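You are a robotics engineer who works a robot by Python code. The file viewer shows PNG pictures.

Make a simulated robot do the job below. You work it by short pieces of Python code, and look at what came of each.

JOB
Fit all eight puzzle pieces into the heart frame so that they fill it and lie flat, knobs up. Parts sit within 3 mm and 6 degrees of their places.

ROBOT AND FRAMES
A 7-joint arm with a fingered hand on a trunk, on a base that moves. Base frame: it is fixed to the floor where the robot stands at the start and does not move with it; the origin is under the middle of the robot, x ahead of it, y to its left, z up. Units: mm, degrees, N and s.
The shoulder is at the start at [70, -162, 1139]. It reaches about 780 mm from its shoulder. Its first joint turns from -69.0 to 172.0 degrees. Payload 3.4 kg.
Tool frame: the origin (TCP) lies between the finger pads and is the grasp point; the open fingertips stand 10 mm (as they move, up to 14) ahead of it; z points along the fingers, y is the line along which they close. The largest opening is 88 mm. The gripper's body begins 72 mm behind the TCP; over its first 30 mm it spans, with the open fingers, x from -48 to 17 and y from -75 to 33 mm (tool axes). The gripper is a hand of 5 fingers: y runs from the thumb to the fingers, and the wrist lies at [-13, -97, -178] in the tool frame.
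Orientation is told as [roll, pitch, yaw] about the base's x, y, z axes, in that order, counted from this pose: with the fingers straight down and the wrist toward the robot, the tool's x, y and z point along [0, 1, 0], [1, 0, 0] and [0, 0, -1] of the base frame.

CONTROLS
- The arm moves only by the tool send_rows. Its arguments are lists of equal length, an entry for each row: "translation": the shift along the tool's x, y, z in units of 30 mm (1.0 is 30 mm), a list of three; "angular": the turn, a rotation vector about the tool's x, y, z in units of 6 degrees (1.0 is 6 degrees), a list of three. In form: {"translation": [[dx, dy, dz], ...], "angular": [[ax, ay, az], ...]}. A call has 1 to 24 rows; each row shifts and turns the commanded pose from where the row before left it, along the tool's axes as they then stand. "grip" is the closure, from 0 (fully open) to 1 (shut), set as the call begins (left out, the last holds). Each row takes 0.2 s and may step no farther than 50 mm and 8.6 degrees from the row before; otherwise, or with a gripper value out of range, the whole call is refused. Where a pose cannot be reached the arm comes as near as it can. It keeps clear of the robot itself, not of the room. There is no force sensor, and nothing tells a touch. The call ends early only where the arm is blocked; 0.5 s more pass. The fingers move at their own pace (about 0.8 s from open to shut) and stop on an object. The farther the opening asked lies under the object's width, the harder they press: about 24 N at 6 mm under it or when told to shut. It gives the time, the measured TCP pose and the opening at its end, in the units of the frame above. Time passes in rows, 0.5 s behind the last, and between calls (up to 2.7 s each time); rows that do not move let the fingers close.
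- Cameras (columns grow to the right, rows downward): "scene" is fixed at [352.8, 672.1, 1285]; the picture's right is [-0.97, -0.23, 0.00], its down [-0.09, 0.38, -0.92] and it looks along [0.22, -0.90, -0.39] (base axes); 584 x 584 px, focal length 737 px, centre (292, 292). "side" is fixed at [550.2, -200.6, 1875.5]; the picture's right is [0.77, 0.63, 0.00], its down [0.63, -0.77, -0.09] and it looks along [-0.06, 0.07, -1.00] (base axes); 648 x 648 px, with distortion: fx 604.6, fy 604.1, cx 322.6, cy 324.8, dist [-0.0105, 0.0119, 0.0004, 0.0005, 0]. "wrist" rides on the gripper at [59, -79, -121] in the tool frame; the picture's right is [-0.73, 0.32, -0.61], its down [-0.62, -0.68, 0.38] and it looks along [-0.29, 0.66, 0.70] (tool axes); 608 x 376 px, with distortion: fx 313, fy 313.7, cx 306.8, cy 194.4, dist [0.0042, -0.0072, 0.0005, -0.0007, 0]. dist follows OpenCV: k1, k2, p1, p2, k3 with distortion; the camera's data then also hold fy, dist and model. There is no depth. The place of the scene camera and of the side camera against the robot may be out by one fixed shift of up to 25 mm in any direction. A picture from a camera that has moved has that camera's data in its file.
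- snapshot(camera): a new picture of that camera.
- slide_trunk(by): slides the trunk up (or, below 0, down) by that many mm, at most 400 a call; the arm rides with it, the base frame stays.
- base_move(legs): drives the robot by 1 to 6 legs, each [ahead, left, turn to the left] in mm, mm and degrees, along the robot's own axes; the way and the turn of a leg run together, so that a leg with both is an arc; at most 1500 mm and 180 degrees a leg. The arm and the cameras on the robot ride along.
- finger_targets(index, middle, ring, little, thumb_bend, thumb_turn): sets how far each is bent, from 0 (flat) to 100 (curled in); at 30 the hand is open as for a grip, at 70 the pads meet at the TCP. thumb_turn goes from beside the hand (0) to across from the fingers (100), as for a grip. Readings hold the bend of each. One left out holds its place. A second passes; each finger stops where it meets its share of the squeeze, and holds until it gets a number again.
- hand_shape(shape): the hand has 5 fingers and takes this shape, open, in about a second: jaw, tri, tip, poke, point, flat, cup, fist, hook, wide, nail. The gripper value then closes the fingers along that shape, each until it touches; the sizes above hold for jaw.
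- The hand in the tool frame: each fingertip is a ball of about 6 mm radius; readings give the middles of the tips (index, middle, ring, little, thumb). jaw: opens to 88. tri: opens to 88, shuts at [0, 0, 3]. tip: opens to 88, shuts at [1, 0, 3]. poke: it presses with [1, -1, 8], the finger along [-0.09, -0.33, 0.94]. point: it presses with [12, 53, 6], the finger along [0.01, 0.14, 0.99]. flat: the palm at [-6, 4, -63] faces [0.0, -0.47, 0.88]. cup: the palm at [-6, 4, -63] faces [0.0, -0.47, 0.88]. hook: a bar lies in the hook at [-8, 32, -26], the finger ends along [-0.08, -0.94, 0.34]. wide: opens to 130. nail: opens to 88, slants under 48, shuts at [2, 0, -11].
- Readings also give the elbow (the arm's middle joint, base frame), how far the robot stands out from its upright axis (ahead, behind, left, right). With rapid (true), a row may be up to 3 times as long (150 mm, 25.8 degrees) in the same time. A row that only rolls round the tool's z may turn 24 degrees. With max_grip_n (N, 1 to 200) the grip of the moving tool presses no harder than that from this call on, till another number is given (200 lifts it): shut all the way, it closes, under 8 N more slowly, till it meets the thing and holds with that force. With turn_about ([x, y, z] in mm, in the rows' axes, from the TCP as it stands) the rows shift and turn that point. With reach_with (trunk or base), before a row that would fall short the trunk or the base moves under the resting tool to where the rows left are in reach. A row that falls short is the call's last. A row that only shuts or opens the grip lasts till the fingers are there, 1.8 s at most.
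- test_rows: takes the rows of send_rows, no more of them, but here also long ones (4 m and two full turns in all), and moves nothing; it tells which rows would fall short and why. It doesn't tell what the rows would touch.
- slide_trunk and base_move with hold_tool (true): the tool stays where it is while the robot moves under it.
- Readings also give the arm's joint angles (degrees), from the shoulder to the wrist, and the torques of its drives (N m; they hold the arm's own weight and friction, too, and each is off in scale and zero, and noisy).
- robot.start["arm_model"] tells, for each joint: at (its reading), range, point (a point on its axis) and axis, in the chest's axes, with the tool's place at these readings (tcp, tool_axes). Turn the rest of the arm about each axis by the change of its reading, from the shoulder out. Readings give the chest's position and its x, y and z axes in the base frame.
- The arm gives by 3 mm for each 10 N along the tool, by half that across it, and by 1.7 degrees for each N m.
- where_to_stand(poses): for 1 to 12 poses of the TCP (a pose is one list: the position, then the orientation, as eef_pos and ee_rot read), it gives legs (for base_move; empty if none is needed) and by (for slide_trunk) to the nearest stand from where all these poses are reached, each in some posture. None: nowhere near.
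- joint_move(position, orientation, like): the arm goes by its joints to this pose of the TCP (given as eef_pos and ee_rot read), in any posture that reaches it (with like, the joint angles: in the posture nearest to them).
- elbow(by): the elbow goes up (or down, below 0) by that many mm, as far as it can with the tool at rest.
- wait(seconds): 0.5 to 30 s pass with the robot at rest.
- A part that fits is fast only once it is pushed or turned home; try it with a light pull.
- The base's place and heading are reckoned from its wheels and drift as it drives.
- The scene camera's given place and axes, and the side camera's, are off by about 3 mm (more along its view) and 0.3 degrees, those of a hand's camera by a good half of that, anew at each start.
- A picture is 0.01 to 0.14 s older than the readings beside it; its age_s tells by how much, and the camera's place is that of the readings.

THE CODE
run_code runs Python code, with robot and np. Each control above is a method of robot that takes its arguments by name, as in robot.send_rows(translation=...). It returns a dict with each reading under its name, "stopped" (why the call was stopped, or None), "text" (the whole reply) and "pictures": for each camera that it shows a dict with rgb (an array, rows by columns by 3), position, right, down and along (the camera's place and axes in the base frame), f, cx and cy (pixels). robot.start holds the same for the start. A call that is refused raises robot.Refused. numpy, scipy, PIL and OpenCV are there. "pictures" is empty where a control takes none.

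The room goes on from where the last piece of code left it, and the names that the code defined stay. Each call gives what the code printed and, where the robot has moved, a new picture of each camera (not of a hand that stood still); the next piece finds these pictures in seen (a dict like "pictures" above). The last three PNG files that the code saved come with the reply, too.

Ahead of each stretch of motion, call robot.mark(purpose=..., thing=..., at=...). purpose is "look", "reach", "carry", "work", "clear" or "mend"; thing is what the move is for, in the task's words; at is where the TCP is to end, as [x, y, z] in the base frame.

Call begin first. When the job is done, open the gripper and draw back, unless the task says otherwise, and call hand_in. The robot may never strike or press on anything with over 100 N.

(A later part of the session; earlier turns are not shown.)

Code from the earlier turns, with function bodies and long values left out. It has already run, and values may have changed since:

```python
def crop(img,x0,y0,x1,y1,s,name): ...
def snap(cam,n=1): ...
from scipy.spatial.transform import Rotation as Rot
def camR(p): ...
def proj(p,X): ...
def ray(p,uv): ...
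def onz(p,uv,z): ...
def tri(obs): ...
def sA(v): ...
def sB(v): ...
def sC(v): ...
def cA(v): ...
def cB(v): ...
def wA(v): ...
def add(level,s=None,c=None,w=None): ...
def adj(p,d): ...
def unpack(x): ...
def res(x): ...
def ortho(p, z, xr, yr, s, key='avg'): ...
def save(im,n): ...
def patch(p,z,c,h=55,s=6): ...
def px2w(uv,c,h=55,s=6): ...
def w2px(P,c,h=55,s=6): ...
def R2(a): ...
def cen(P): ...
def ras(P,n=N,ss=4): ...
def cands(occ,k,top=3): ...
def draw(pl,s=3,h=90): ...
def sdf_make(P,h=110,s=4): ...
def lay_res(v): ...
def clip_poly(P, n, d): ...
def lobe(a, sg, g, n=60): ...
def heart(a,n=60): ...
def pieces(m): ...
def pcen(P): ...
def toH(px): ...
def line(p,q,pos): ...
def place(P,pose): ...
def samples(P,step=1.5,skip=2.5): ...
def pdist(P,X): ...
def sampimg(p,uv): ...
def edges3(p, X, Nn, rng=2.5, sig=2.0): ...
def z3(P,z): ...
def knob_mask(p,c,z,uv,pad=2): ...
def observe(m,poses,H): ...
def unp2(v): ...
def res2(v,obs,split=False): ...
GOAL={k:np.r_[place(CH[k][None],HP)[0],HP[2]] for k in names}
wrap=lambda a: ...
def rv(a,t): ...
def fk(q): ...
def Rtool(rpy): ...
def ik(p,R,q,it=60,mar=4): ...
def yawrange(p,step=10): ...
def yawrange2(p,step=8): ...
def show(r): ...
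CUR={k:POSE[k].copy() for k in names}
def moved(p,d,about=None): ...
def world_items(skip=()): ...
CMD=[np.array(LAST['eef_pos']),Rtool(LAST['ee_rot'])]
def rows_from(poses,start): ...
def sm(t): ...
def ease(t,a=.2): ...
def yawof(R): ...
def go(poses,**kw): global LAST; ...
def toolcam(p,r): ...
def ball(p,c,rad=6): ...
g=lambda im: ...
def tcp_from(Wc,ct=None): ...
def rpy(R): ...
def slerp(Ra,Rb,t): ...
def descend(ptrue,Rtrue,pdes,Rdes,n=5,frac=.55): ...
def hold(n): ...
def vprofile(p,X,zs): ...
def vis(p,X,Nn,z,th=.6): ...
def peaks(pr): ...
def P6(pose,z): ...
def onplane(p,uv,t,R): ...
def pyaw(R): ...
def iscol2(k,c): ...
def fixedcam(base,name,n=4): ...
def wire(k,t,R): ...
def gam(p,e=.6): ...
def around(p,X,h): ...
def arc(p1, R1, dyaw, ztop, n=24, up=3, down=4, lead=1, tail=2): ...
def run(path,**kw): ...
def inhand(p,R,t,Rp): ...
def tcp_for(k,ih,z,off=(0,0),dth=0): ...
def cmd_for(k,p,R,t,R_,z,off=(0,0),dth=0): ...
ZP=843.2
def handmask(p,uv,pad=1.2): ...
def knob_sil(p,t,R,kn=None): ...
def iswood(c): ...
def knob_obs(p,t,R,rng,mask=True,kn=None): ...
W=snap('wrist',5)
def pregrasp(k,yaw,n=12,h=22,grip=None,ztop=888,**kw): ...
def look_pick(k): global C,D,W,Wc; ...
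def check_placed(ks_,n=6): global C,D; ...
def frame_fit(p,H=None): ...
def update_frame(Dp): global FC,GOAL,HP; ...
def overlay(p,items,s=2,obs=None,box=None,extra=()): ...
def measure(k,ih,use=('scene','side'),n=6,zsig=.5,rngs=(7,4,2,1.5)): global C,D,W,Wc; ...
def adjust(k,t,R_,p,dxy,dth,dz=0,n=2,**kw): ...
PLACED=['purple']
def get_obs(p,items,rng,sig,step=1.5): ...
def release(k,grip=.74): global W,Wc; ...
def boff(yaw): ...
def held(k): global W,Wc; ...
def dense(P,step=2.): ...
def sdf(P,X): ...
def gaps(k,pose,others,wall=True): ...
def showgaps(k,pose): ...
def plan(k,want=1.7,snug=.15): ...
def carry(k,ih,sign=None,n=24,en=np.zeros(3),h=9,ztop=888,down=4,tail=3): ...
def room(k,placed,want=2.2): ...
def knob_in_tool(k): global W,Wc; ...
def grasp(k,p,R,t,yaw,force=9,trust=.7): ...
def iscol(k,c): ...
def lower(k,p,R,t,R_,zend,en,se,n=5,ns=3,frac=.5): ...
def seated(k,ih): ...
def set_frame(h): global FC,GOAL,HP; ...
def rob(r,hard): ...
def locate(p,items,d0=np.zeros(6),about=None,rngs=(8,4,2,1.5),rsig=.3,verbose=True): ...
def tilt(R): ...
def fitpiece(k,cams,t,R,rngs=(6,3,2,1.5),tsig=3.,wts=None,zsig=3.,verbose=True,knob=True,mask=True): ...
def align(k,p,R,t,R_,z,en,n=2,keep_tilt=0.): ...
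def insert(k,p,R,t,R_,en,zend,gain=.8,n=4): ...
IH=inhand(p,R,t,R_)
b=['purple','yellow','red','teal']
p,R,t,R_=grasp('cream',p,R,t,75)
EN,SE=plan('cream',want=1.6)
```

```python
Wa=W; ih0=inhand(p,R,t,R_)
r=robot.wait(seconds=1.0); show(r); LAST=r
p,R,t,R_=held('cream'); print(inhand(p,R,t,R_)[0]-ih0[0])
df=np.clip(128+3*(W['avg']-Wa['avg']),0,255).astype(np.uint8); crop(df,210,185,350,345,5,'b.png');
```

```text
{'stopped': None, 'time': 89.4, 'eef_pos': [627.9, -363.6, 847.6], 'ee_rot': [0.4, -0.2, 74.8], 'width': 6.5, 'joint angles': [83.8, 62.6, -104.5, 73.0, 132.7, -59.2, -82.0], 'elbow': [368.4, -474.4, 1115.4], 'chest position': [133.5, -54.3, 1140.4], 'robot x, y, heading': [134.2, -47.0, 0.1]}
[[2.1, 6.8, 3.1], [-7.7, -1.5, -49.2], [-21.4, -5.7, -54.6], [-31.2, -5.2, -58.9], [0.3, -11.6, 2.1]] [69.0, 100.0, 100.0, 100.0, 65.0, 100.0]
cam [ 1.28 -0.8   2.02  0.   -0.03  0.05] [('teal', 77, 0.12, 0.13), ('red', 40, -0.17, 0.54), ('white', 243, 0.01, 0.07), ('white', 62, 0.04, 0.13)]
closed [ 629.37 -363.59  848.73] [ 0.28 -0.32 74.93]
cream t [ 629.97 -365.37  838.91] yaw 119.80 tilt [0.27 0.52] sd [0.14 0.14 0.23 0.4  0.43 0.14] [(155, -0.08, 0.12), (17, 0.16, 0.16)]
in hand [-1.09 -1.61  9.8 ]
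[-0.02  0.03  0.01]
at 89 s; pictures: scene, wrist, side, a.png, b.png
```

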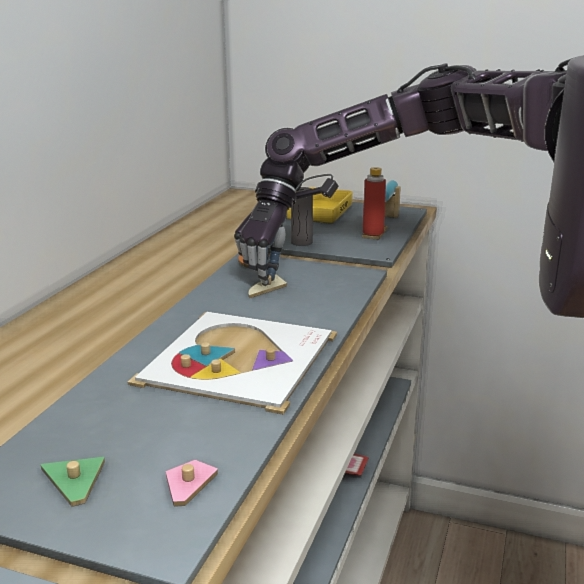

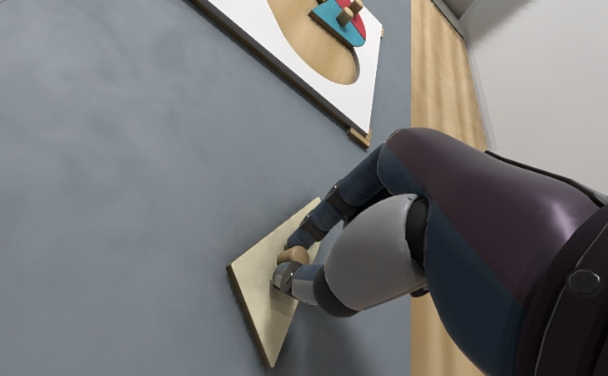

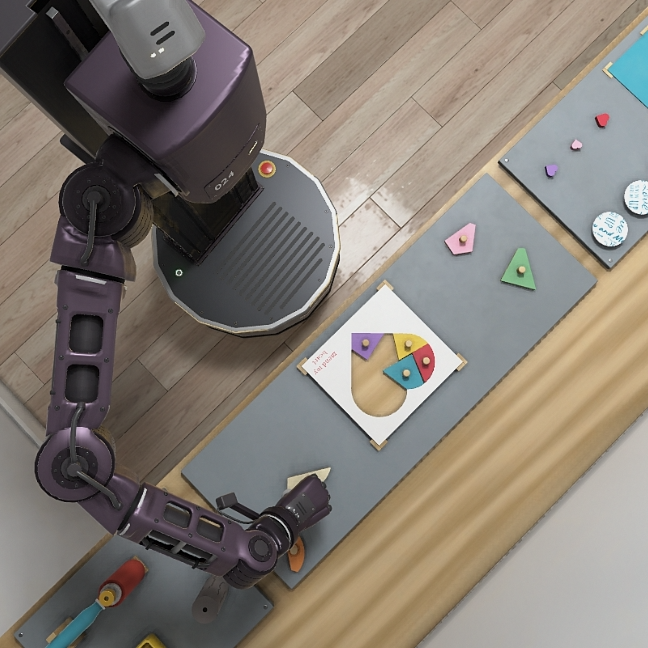

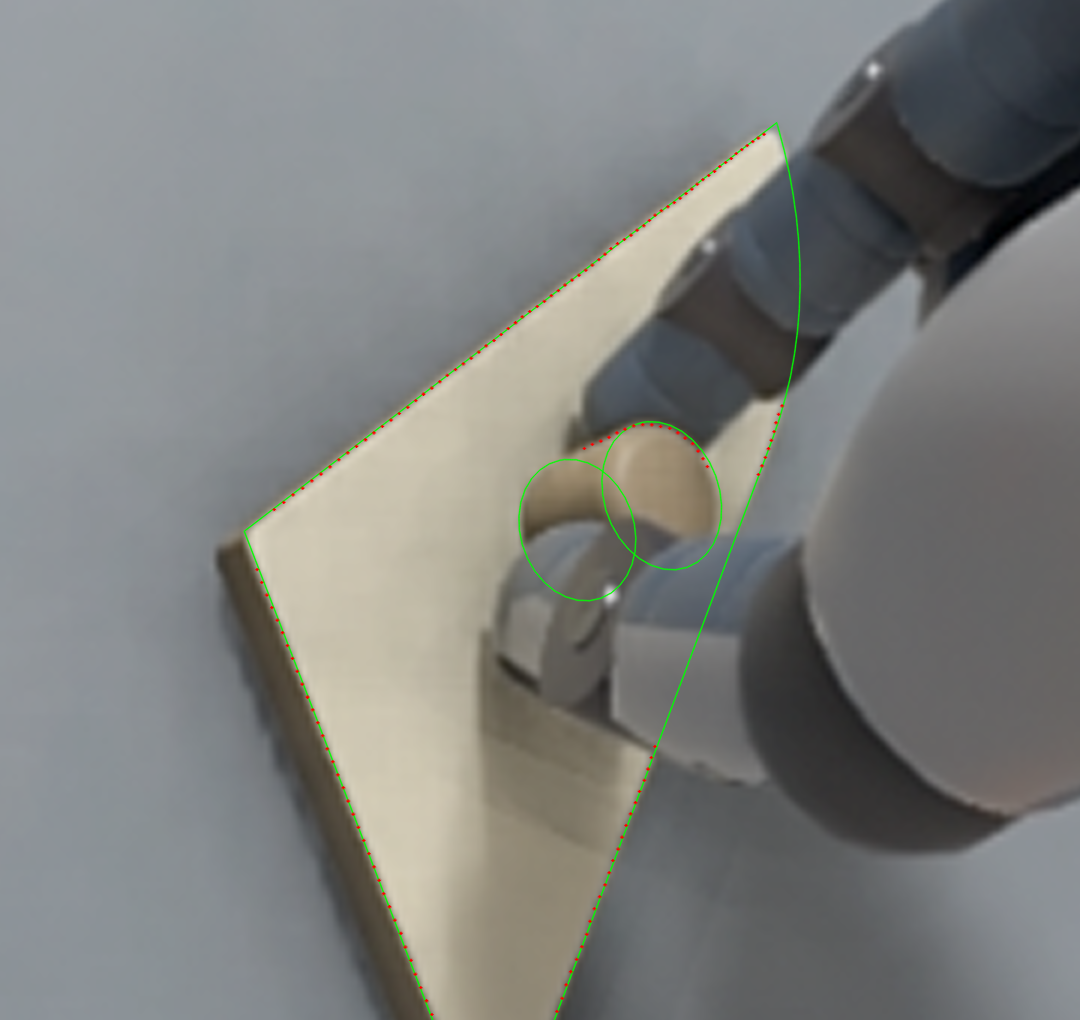

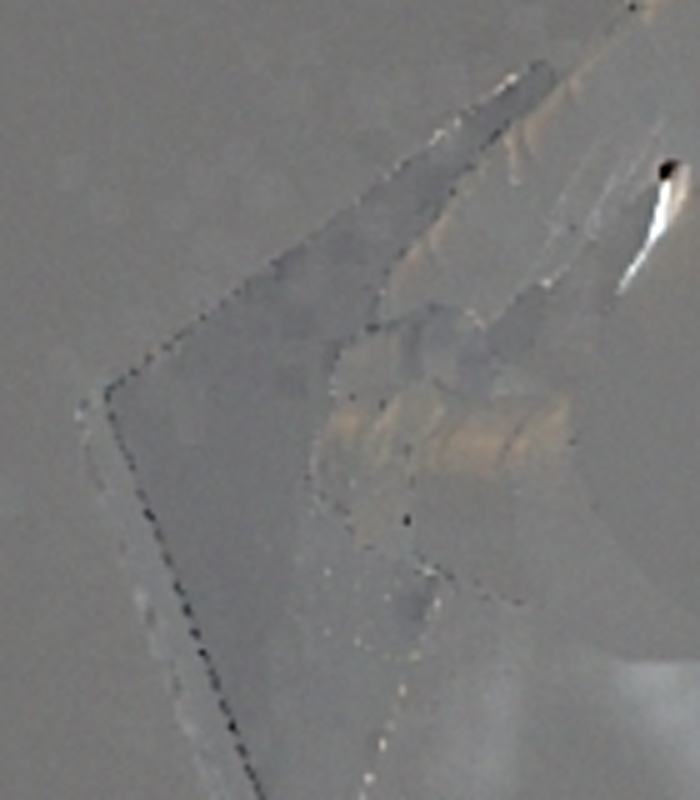

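```python
def boff(yaw): return np.array([.4,1.3*np.cos(np.radians(yaw+50)),.9])
IH=inhand(p,R,t,Rot.from_euler('z',pyaw(R_),degrees=True).as_matrix()); carry('cream',IH,-1,en=EN,n=21,tail=3,h=10)
p,R,t,R_=measure('cream',IH); q=np.r_[t[:2],pyaw(R_)]; print('want',GOAL['cream']+EN,showgaps('cream',q))
```

```text
[ 592.32 -167.84  863.02] [  0.28  -0.32 -49.66] -124.31719429001073
9.1 19.4 every row is in reach
{'stopped': None, 'time': 93.9, 'eef_pos': [591.7, -170.0, 862.2], 'ee_rot': [0.5, -0.3, -49.4], 'width': 5.0, 'joint angles': [112.1, 16.3, -140.0, 117.8, 67.7, -74.4, 153.8], 'elbow': [491.0, -281.2, 1233.7], 'chest position': [134.8, -50.5, 1138.2], 'robot x, y, heading': [134.2, -47.0, 0.1]}
[[0.7, 6.9, 4.4], [-7.1, -3.4, -46.4], [-20.7, -4.2, -52.3], [-30.7, -5.5, -57.4], [1.3, -11.6, 2.9]] [66.0, 99.0, 100.0, 100.0, 65.0, 100.0]
cmd [ 591.92 -169.14  862.12] [  0.28  -0.32 -49.66] err [-0.22 -0.86  0.08]
cam [ 3.25  1.41  0.9   0.07  0.14 -0.1 ] [('purple', 44, 1.18, 1.18), ('teal', 116, 0.24, 0.27), ('yellow', 62, 0.17, 0.22), ('red', 58, -0.02, 0.88), ('orange', 34, -0.24, 0.26), ('white', 167, 0.01, 0.12), ('white', 57, 0.35, 0.35)]
tcp [ 592.51 -168.91  862.86] [  0.22  -0.33 -49.4 ] true-cmd [0.6  0.23 0.74]
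predicted [ 590.71 -168.41  853.05] -4.53
cream t [ 590.78 -168.4   851.68] yaw -14.49 tilt [2.09 2.8 ] sd [0.06 0.22 0.27 0.45 0.44 0.19] [(135, -0.11, 0.14), (21, 0.17, 0.17)]
cream t [ 590.79 -168.41  851.69] yaw -14.41 tilt [2.06 2.62] sd [0.05 0.16 0.2  0.35 0.41 0.16] [(135, -0.12, 0.14), (144, -0.05, 0.08), (22, -0.16, 0.17), (21, 0.17, 0.17)]
goal [ 587.77 -167.24   -6.14] in hand [-1.02 -1.57 11.16]
want [ 590.52 -167.33   -4.79] {'wall': -5.17, 'purple': -3.05}
at 94 s; pictures: scene, wrist, side, a.png, b.png
```

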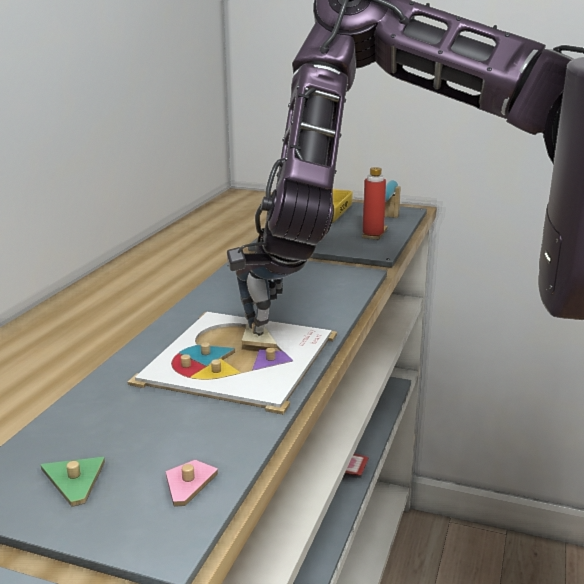

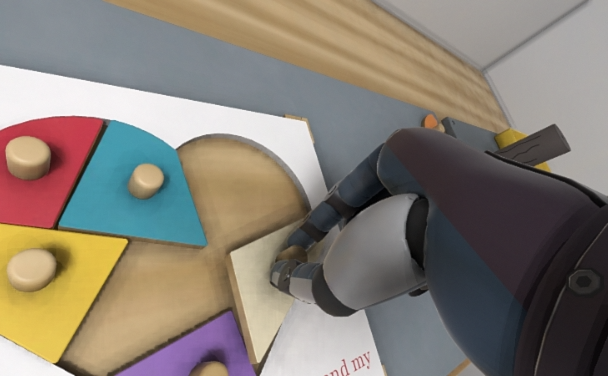

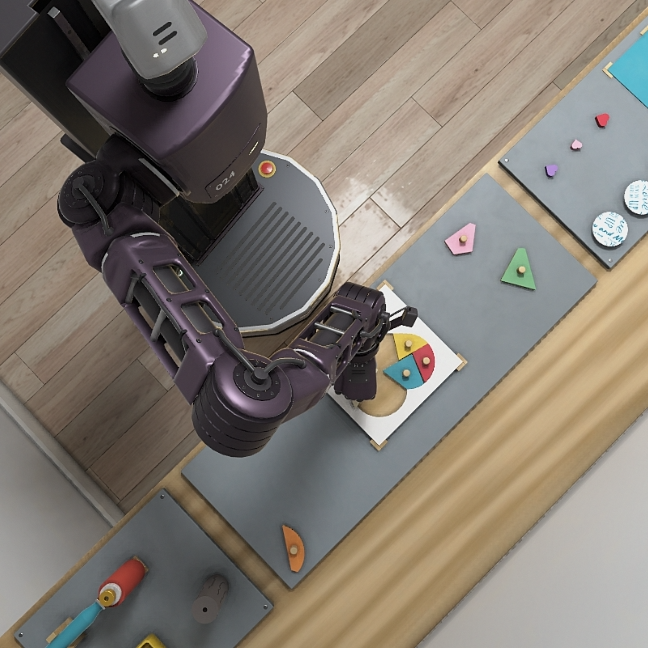

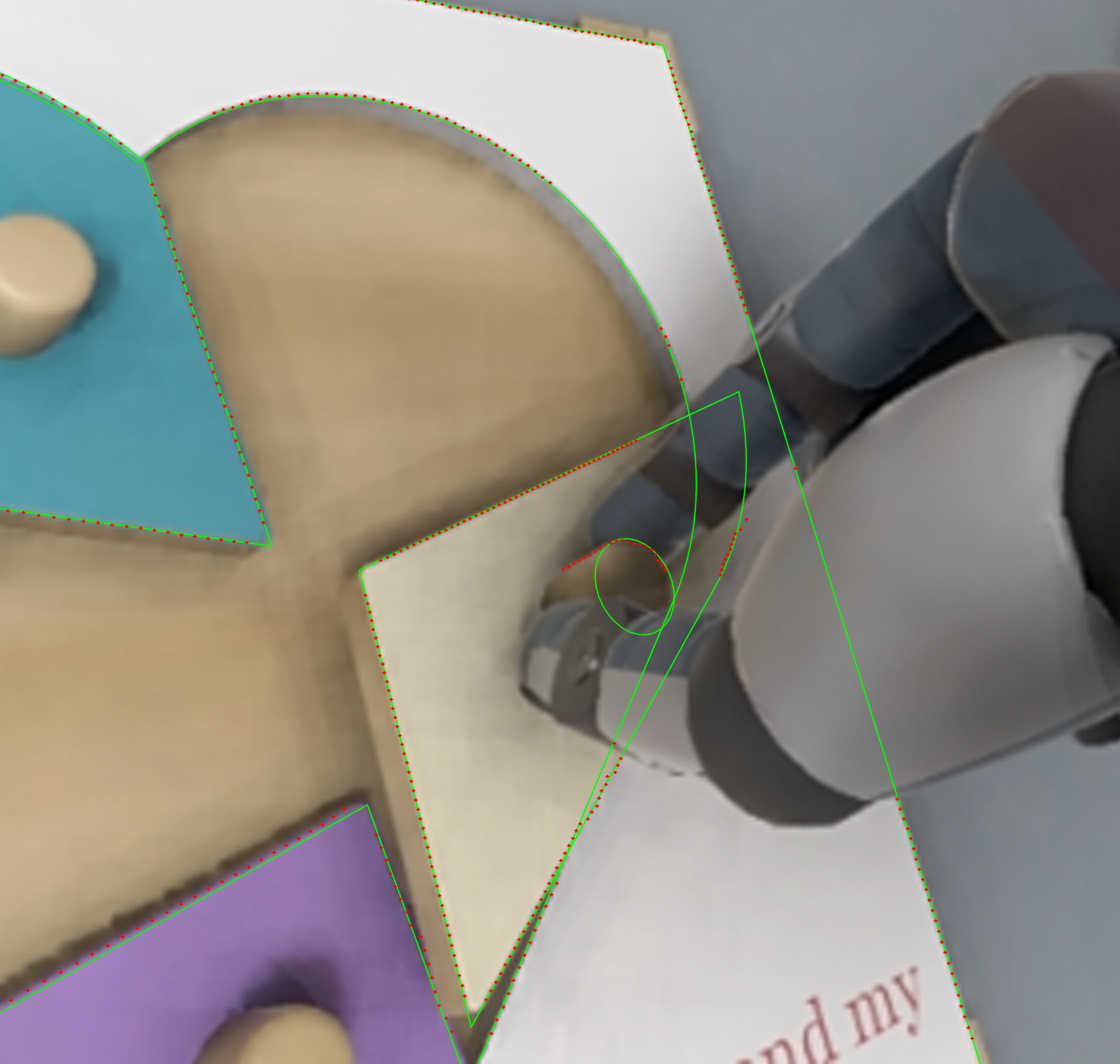

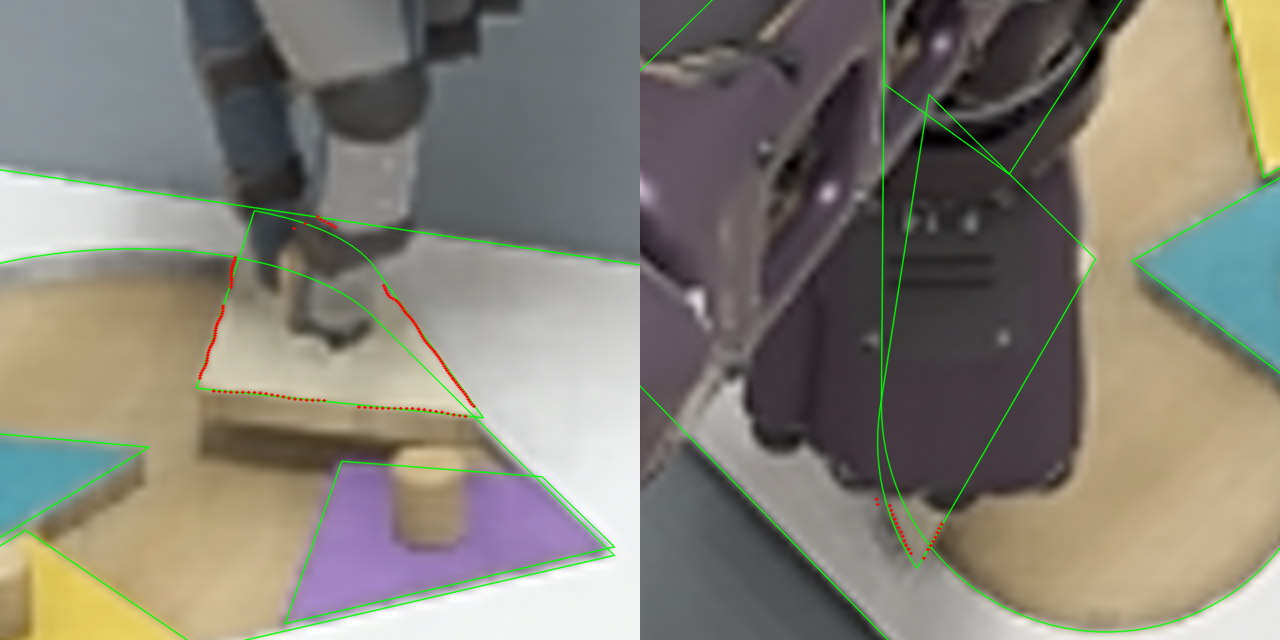

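```python
IH=inhand(p,R,t,R_); y0=pyaw(R_)
p,R,t,R_=measure('cream',IH,rngs=(5,3,2,1.5)); print('roll since',pyaw(R_)-y0)
EN,_=plan('cream',want=2.6)
IH=inhand(p,R,t,R_)
a,Ra=cmd_for('cream',p,R,t,R_,ZP+1.5,EN[:2],EN[2]+.7); d=a-CMD[0]
run([(CMD[0]+np.r_[d[:2]*h,d[2]*z],slerp(CMD[1],Ra,h)) for h,z in[(.25,0),(.75,0),(1,.08),(1,.4),(1,.8),(1,1)]])
p,R,t,R_=seated('cream',IH)
```

```text
cam [ 3.25  1.41  0.89  0.07  0.14 -0.1 ] [('purple', 44, 1.19, 1.19), ('teal', 116, 0.24, 0.27), ('yellow', 62, 0.18, 0.22), ('red', 58, -0.03, 0.9), ('orange', 34, -0.24, 0.26), ('white', 168, 0.02, 0.12), ('white', 57, 0.34, 0.34)]
tcp [ 592.52 -168.91  862.86] [  0.22  -0.33 -49.4 ] true-cmd [0.6  0.23 0.74]
predicted [ 590.79 -168.41  851.68] -14.41
cream t [ 590.82 -168.75  851.41] yaw -14.56 tilt [1.34 3.3 ] sd [0.06 0.22 0.26 0.48 0.45 0.19] [(134, -0.02, 0.07), (21, 0.09, 0.11)]
cream t [ 590.81 -168.61  851.57] yaw -14.53 tilt [1.55 3.09] sd [0.05 0.16 0.2  0.37 0.41 0.16] [(134, -0.07, 0.1), (143, -0.06, 0.08), (23, -0.23, 0.24), (21, 0.08, 0.16)]
goal [ 587.77 -167.24   -6.14] in hand [-1.14 -1.4  11.28]
roll since -0.12708375943993389
entry [ 6.22 -0.32  3.4 ] {'wall': 2.47, 'purple': 2.47}
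seat [-0.62  0.33 -0.01] {'wall': 0.25, 'purple': 0.44} {'pink': 0.72, 'green': 1.57, 'orange': 1.57}
6.5 2.7 every row is in reach
{'stopped': None, 'time': 95.5, 'eef_pos': [595.9, -166.9, 856.0], 'ee_rot': [1.8, -3.6, -37.1], 'width': 4.9, 'joint angles': [111.5, 17.0, -142.6, 121.9, 54.6, -73.1, 152.4], 'elbow': [491.5, -283.9, 1229.4], 'chest position': [134.7, -50.6, 1138.3], 'robot x, y, heading': [134.2, -47.0, 0.1]}
[[0.7, 6.9, 4.4], [-7.1, -3.4, -46.4], [-20.7, -4.2, -52.3], [-30.9, -5.8, -56.9], [0.4, -11.9, 1.7]] [66.0, 99.0, 100.0, 100.0, 65.0, 100.0]
cmd [ 594.46 -167.55  855.33] [  1.63  -3.5  -37.21] err [1.44 0.65 0.67]
cam [ 1.85  0.17  1.55 -0.    0.24 -0.13] [('purple', 55, 1.17, 1.17), ('teal', 116, 0.3, 0.32), ('yellow', 73, 0.16, 0.19), ('red', 82, -0.7, 0.85), ('white', 161, -0.02, 0.2), ('white', 64, 0.24, 0.26)]
tcp [ 596.46 -166.17  856.94] [  1.67  -3.35 -37.22] true-cmd [1.99 1.38 1.62]
predicted [ 595.38 -166.37  845.57] -2.3
cream t [ 595.14 -167.25  845.1 ] yaw 1.63 tilt [0.24 0.45] sd [0.11 0.21 0.27 0.42 0.43 0.18] [(137, -0.04, 0.06), (16, 0.09, 0.16)]
cream t [ 595.04 -167.02  845.36] yaw 1.57 tilt [0.49 0.6 ] sd [0.1  0.19 0.24 0.39 0.4  0.17] [(137, -0.06, 0.08), (57, 0.17, 0.21), (19, -0.19, 0.19), (16, 0.09, 0.16)]
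goal [ 587.77 -167.24   -6.14] in hand [-1.87 -1.28 11.47]
cream t [ 595.61 -168.36  843.2 ] yaw 2.02 tilt [-0.  0.] sd [0.06 0.06 0.01 0.01 0.01 0.12] [(137, 0.19, 0.19), (48, 0.14, 0.25), (20, -0.47, 0.47), (15, 0.16, 0.16)]
flat - goal [ 7.84 -1.13  8.16] {'wall': -0.45, 'purple': 4.44}
at 96 s; pictures: scene, wrist, side, a.png, b.png
```

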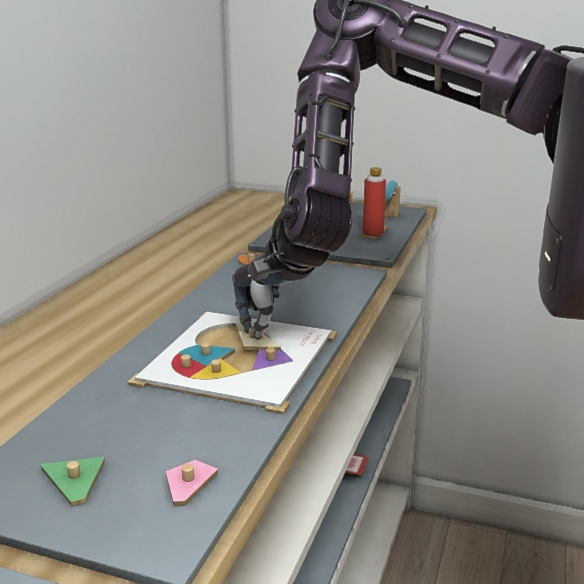

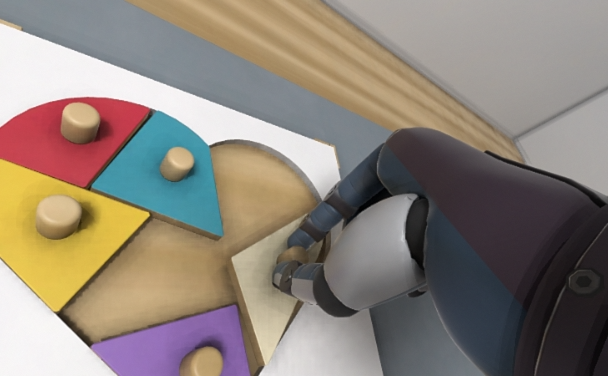

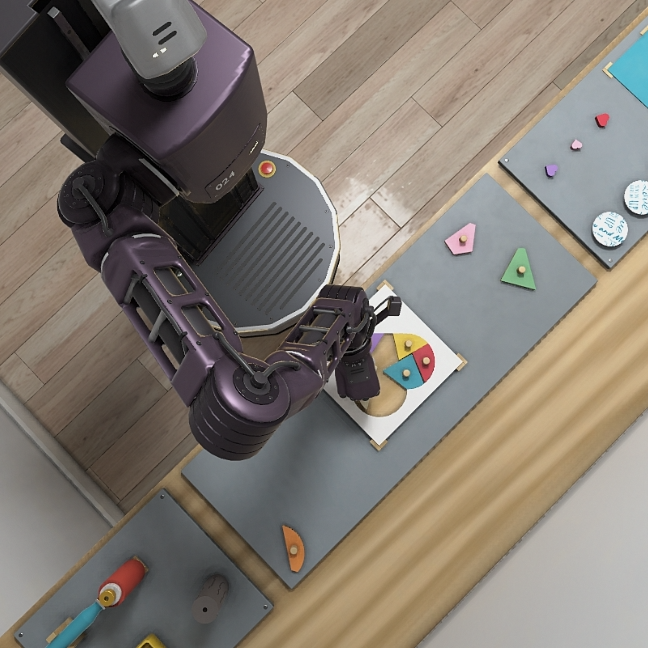

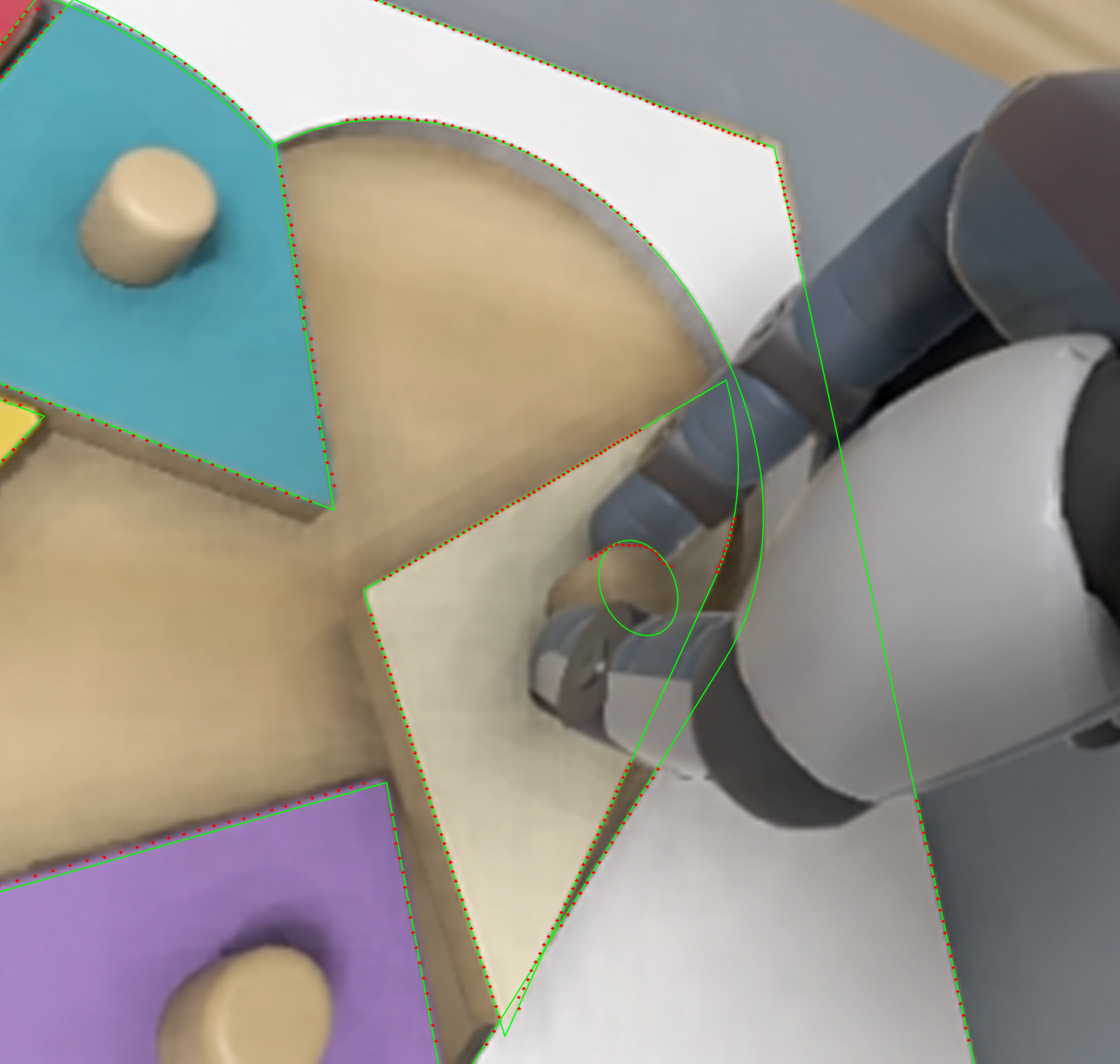

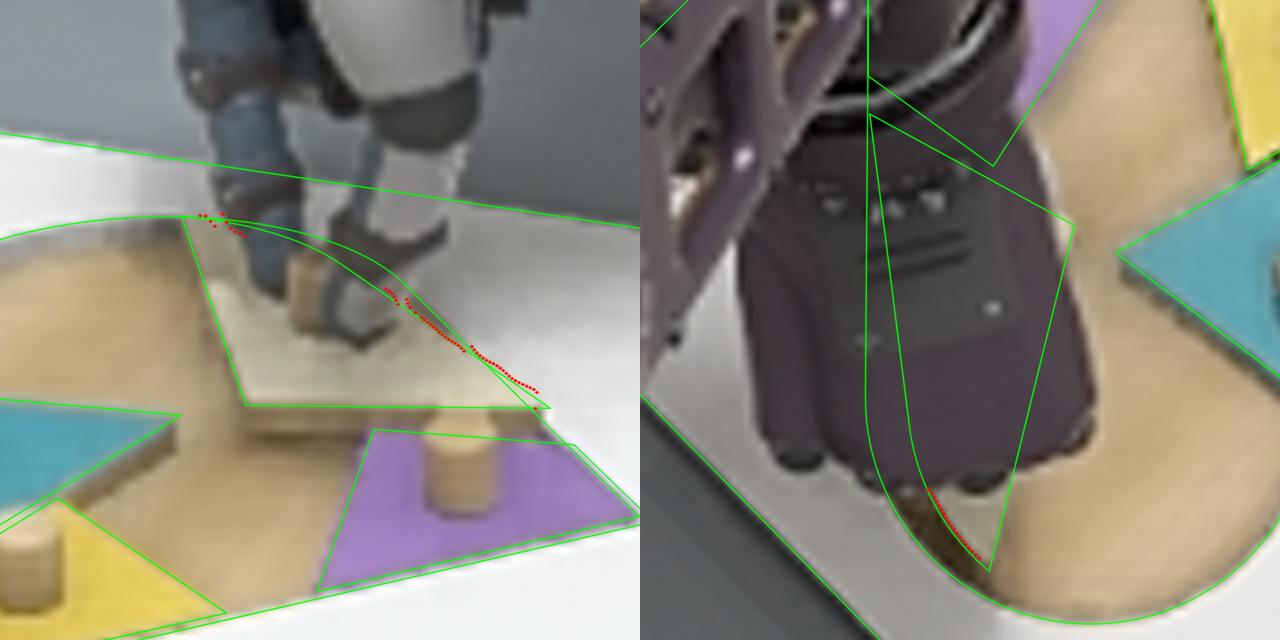

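```python
IH=inhand(p,R,t,R_)
Rl=Rot.from_euler('z',pyaw(R_),degrees=True).as_matrix()
a,Ra=cmd_for('cream',p,R,t,Rl,ZP+.1,(-.7,0.),0.); d=a-CMD[0]
run([(CMD[0]+np.r_[d[:2]*h,d[2]*z],slerp(CMD[1],Ra,g)) for h,g,z in[(.15,.3,.2),(.55,.75,.5),(.88,1,.8),(1,1,1)]])
p,R,t,R_=seated('cream',IH)
```

```text
3.5 3.2 every row is in reach
{'stopped': None, 'time': 97.1, 'eef_pos': [587.6, -168.1, 852.6], 'ee_rot': [1.7, -3.5, -44.7], 'width': 4.9, 'joint angles': [110.6, 15.1, -141.6, 121.0, 60.2, -76.3, 157.7], 'elbow': [494.3, -273.4, 1222.9], 'chest position': [134.8, -50.3, 1137.8], 'robot x, y, heading': [134.2, -47.0, 0.1]}
[[0.7, 6.9, 4.4], [-7.1, -3.4, -46.4], [-20.7, -4.2, -52.3], [-30.9, -5.8, -56.9], [0.4, -11.9, 1.7]] [66.0, 99.0, 100.0, 100.0, 65.0, 100.0]
cmd [ 586.59 -167.96  853.26] [  1.63  -3.5  -44.92] err [ 1.01 -0.14 -0.66]
cam [ 1.84  1.2   0.22  0.08  0.26 -0.13] [('purple', 55, 1.29, 1.29), ('teal', 116, 0.45, 0.45), ('yellow', 65, 0.13, 0.16), ('red', 67, -0.65, 1.01), ('white', 168, -0.01, 0.19), ('white', 50, 0.24, 0.27)]
tcp [ 588.05 -167.01  854.06] [  1.56  -3.51 -44.9 ] true-cmd [1.45 0.95 0.79]
predicted [ 586.54 -167.71  842.48] -6.12
cream t [ 586.66 -167.5   842.77] yaw -6.05 tilt [-0.01  0.3 ] sd [0.08 0.22 0.26 0.45 0.47 0.22] [(131, -0.0, 0.07), (16, 0.08, 0.09)]
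cream t [ 586.68 -167.55  842.72] yaw -6.05 tilt [-0.1   0.31] sd [0.08 0.2  0.24 0.43 0.45 0.21] [(131, 0.01, 0.06), (49, -0.02, 0.07), (20, 0.16, 0.17), (16, 0.08, 0.16)]
goal [ 587.77 -167.24   -6.14] in hand [-1.66 -1.28 11.24]
cream t [ 586.61 -167.28  843.2 ] yaw -6.03 tilt [ 0. -0.] sd [0.05 0.06 0.01 0.01 0.01 0.11] [(131, -0.07, 0.08), (50, -0.07, 0.09), (20, 0.24, 0.25), (16, 0.08, 0.12)]
flat - goal [-1.16 -0.04  0.11] {'wall': -0.5, 'purple': 0.85}
at 97 s; pictures: scene, wrist, side, a.png, b.png
```

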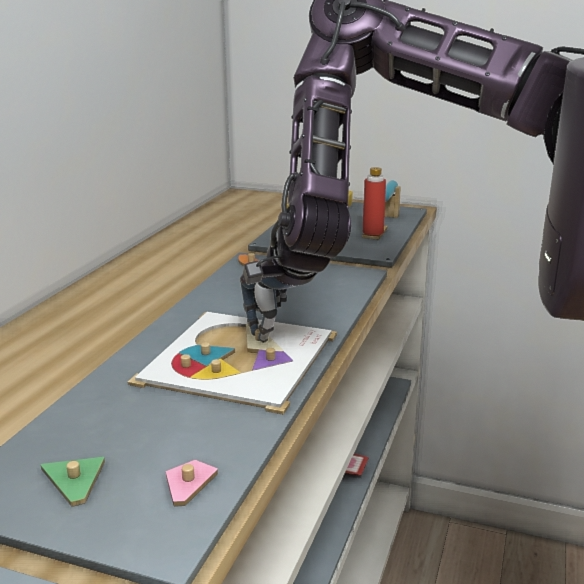

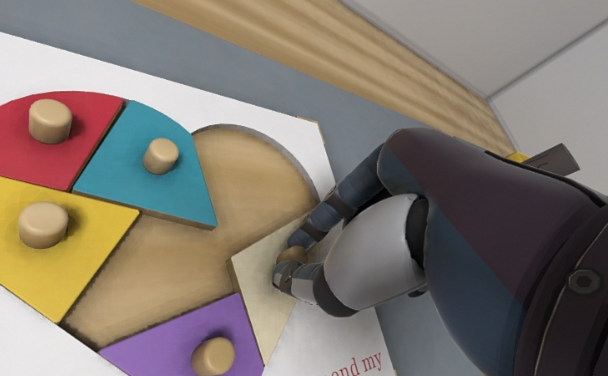

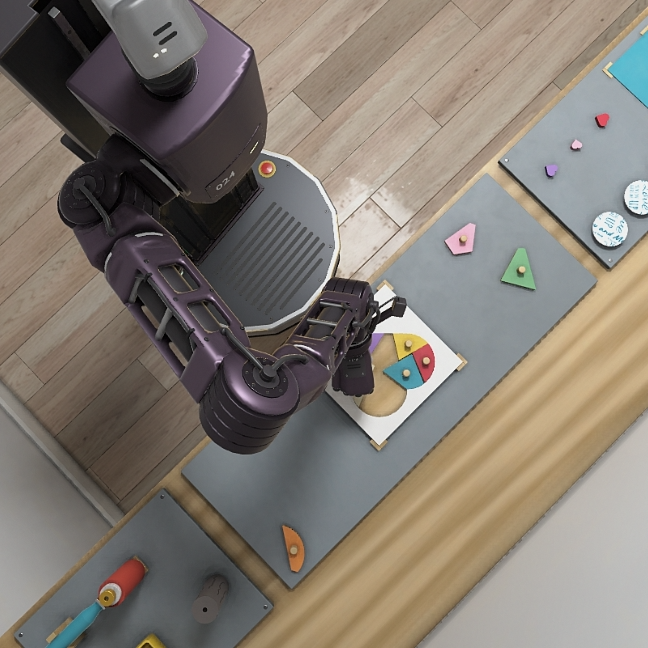

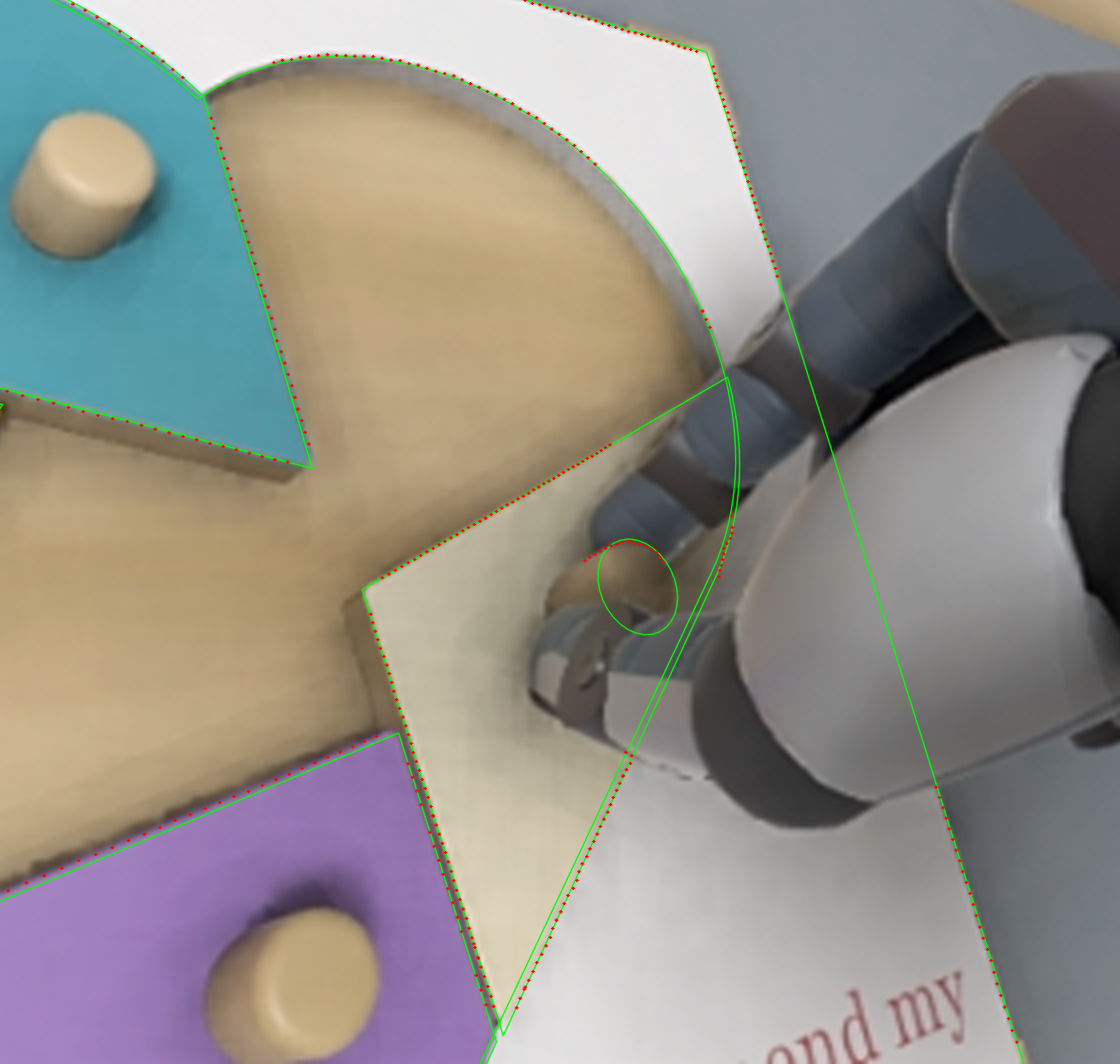

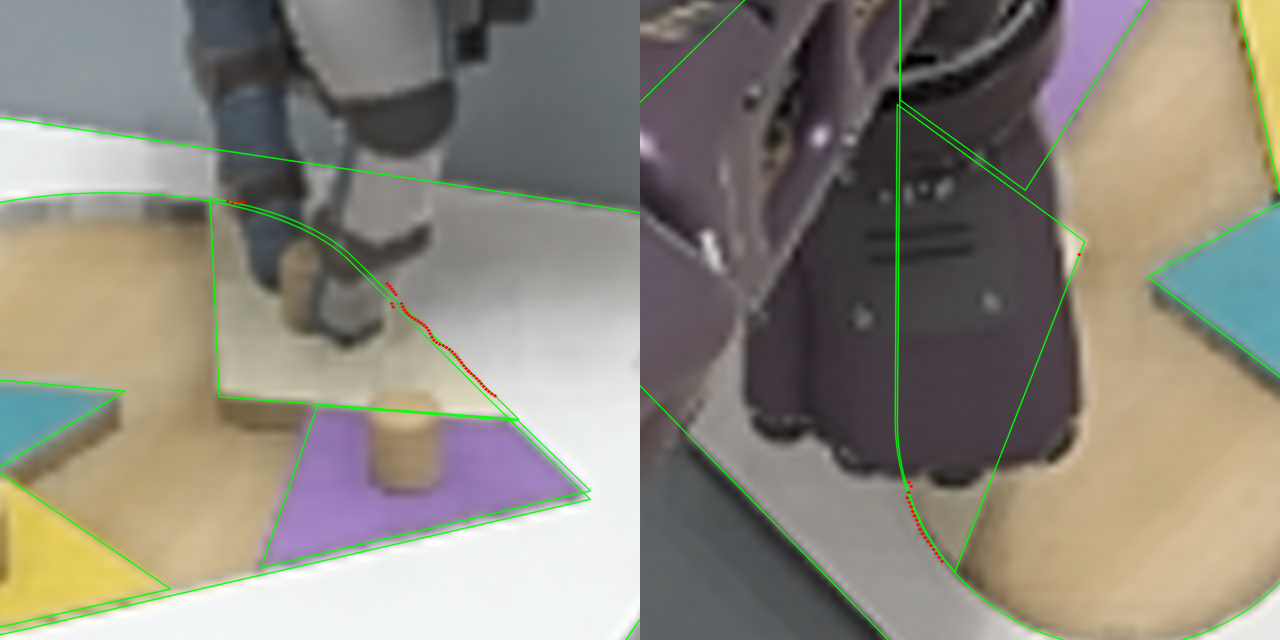

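```python
release('cream')
YW=44; BOFF=boff(YW)
p,R,t,R_=pregrasp('orange',YW,n=15,h=20)
o=check_placed(PLACED); update_frame(D)
```

```text
{'stopped': None, 'time': 98.7, 'eef_pos': [587.2, -168.5, 852.6], 'ee_rot': [1.6, -3.5, -44.8], 'width': 29.8, 'joint angles': [110.6, 15.2, -141.6, 121.1, 60.2, -76.2, 157.7], 'elbow': [494.3, -273.4, 1222.9], 'chest position': [134.6, -50.5, 1137.8], 'robot x, y, heading': [134.2, -47.0, 0.1]}
[[0.9, 16.8, 2.5], [-7.0, -4.0, -41.4], [-21.4, -6.1, -46.8], [-30.0, -6.5, -52.0], [0.2, -23.9, 2.5]] [59.0, 94.0, 95.0, 97.0, 53.0, 100.0]
cmd [ 586.59 -167.96  853.26] [  1.63  -3.5  -44.92] err [ 0.61 -0.54 -0.66]
cam [ 2.09  0.92  2.08  0.02  0.23 -0.17] [('purple', 57, 1.3, 1.3), ('teal', 116, 0.41, 0.41), ('yellow', 65, 0.07, 0.12), ('red', 68, -0.63, 1.05), ('white', 163, 0.0, 0.23), ('white', 43, 0.23, 0.27)]
[ 587.3  -167.2   854.15] [  1.58  -3.48 -44.91]
cream t [ 586.4  -166.85  843.2 ] yaw -6.09 tilt [-0.  0.] sd [0.05 0.06 0.01 0.01 0.01 0.12] [(116, -0.06, 0.1), (26, 0.04, 0.24)]
goal [ 587.77 -167.24   -6.14]
8.6 29.3 every row is in reach
{'stopped': None, 'time': 102.4, 'eef_pos': [683.1, -455.5, 866.9], 'ee_rot': [0.1, -0.1, 44.0], 'width': 24.3, 'joint angles': [87.2, 60.4, -109.3, 54.0, 138.6, -53.1, -69.7], 'elbow': [375.6, -465.4, 1122.2], 'chest position': [133.3, -52.8, 1141.4], 'robot x, y, heading': [134.2, -47.0, 0.1]}
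[[0.9, 16.8, 2.5], [-6.7, -3.5, -39.2], [-21.4, -6.1, -46.8], [-30.0, -6.5, -52.0], [0.4, -18.3, 2.2]] [59.0, 93.0, 95.0, 96.0, 59.0, 100.0]
cmd [ 682.91 -456.79  868.57] [-0.  0. 44.] err [ 0.19  1.29 -1.67]
cam [ 1.06 -0.05  0.07 -0.   -0.   -0.07] [('orange', 67, -0.0, 0.05)]
tcp [ 685.19 -455.97  866.72] [ 0.16 -0.24 43.91] true-cmd [ 2.29  0.82 -1.84]
orange t [ 683.09 -456.79  839.16] yaw 89.76 tilt [-0.  0.] sd [0.07 0.06 0.01 0.01 0.01 0.16] [(119, -0.1, 0.12), (48, -0.05, 0.17)]
model [ 683.31 -456.88 -270.23]
purple t [ 558.2  -118.38  843.2 ] yaw -5.52 tilt [0. 0.] sd [0.15 0.17 0.01 0.01 0.01 0.49] [(146, 0.13, 0.21)]
   goal [ 559.15 -117.79   -6.14] cur [ 558.5 -118.    -5.7]
yellow t [615.09 -73.02 843.2 ] yaw -6.86 tilt [-0.  0.] sd [0.15 0.15 0.01 0.01 0.01 0.43] [(154, -0.19, 0.19)]
   goal [614.66 -73.93  -6.14] cur [615.15 -73.1   -6.8 ]
red t [655.73 -77.29 843.2 ] yaw -3.55 tilt [ 0. -0.] sd [0.16 0.18 0.01 0.01 0.01 0.47] [(146, 0.07, 0.15)]
   goal [656.15 -78.31  -6.14] cur [655.9 -77.3  -4.2]
teal t [ 643.5  -114.06  843.2 ] yaw -7.01 tilt [-0. -0.] sd [0.14 0.12 0.01 0.01 0.01 0.38] [(171, -0.01, 0.08)]
   goal [ 642.81 -114.     -6.14] cur [ 643.35 -114.05   -7.1 ]
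cream t [ 586.75 -167.66  843.2 ] yaw -5.88 tilt [ 0. -0.] sd [0.15 0.16 0.01 0.01 0.01 0.23] [(205, 0.1, 0.1)]
   goal [ 587.77 -167.24   -6.14] cur [ 586.4  -166.85   -6.09]
frame [ 595.73 -126.32   -6.14] 753
at 102 s; pictures: scene, wrist, side, c.png, a.png, b.png
```

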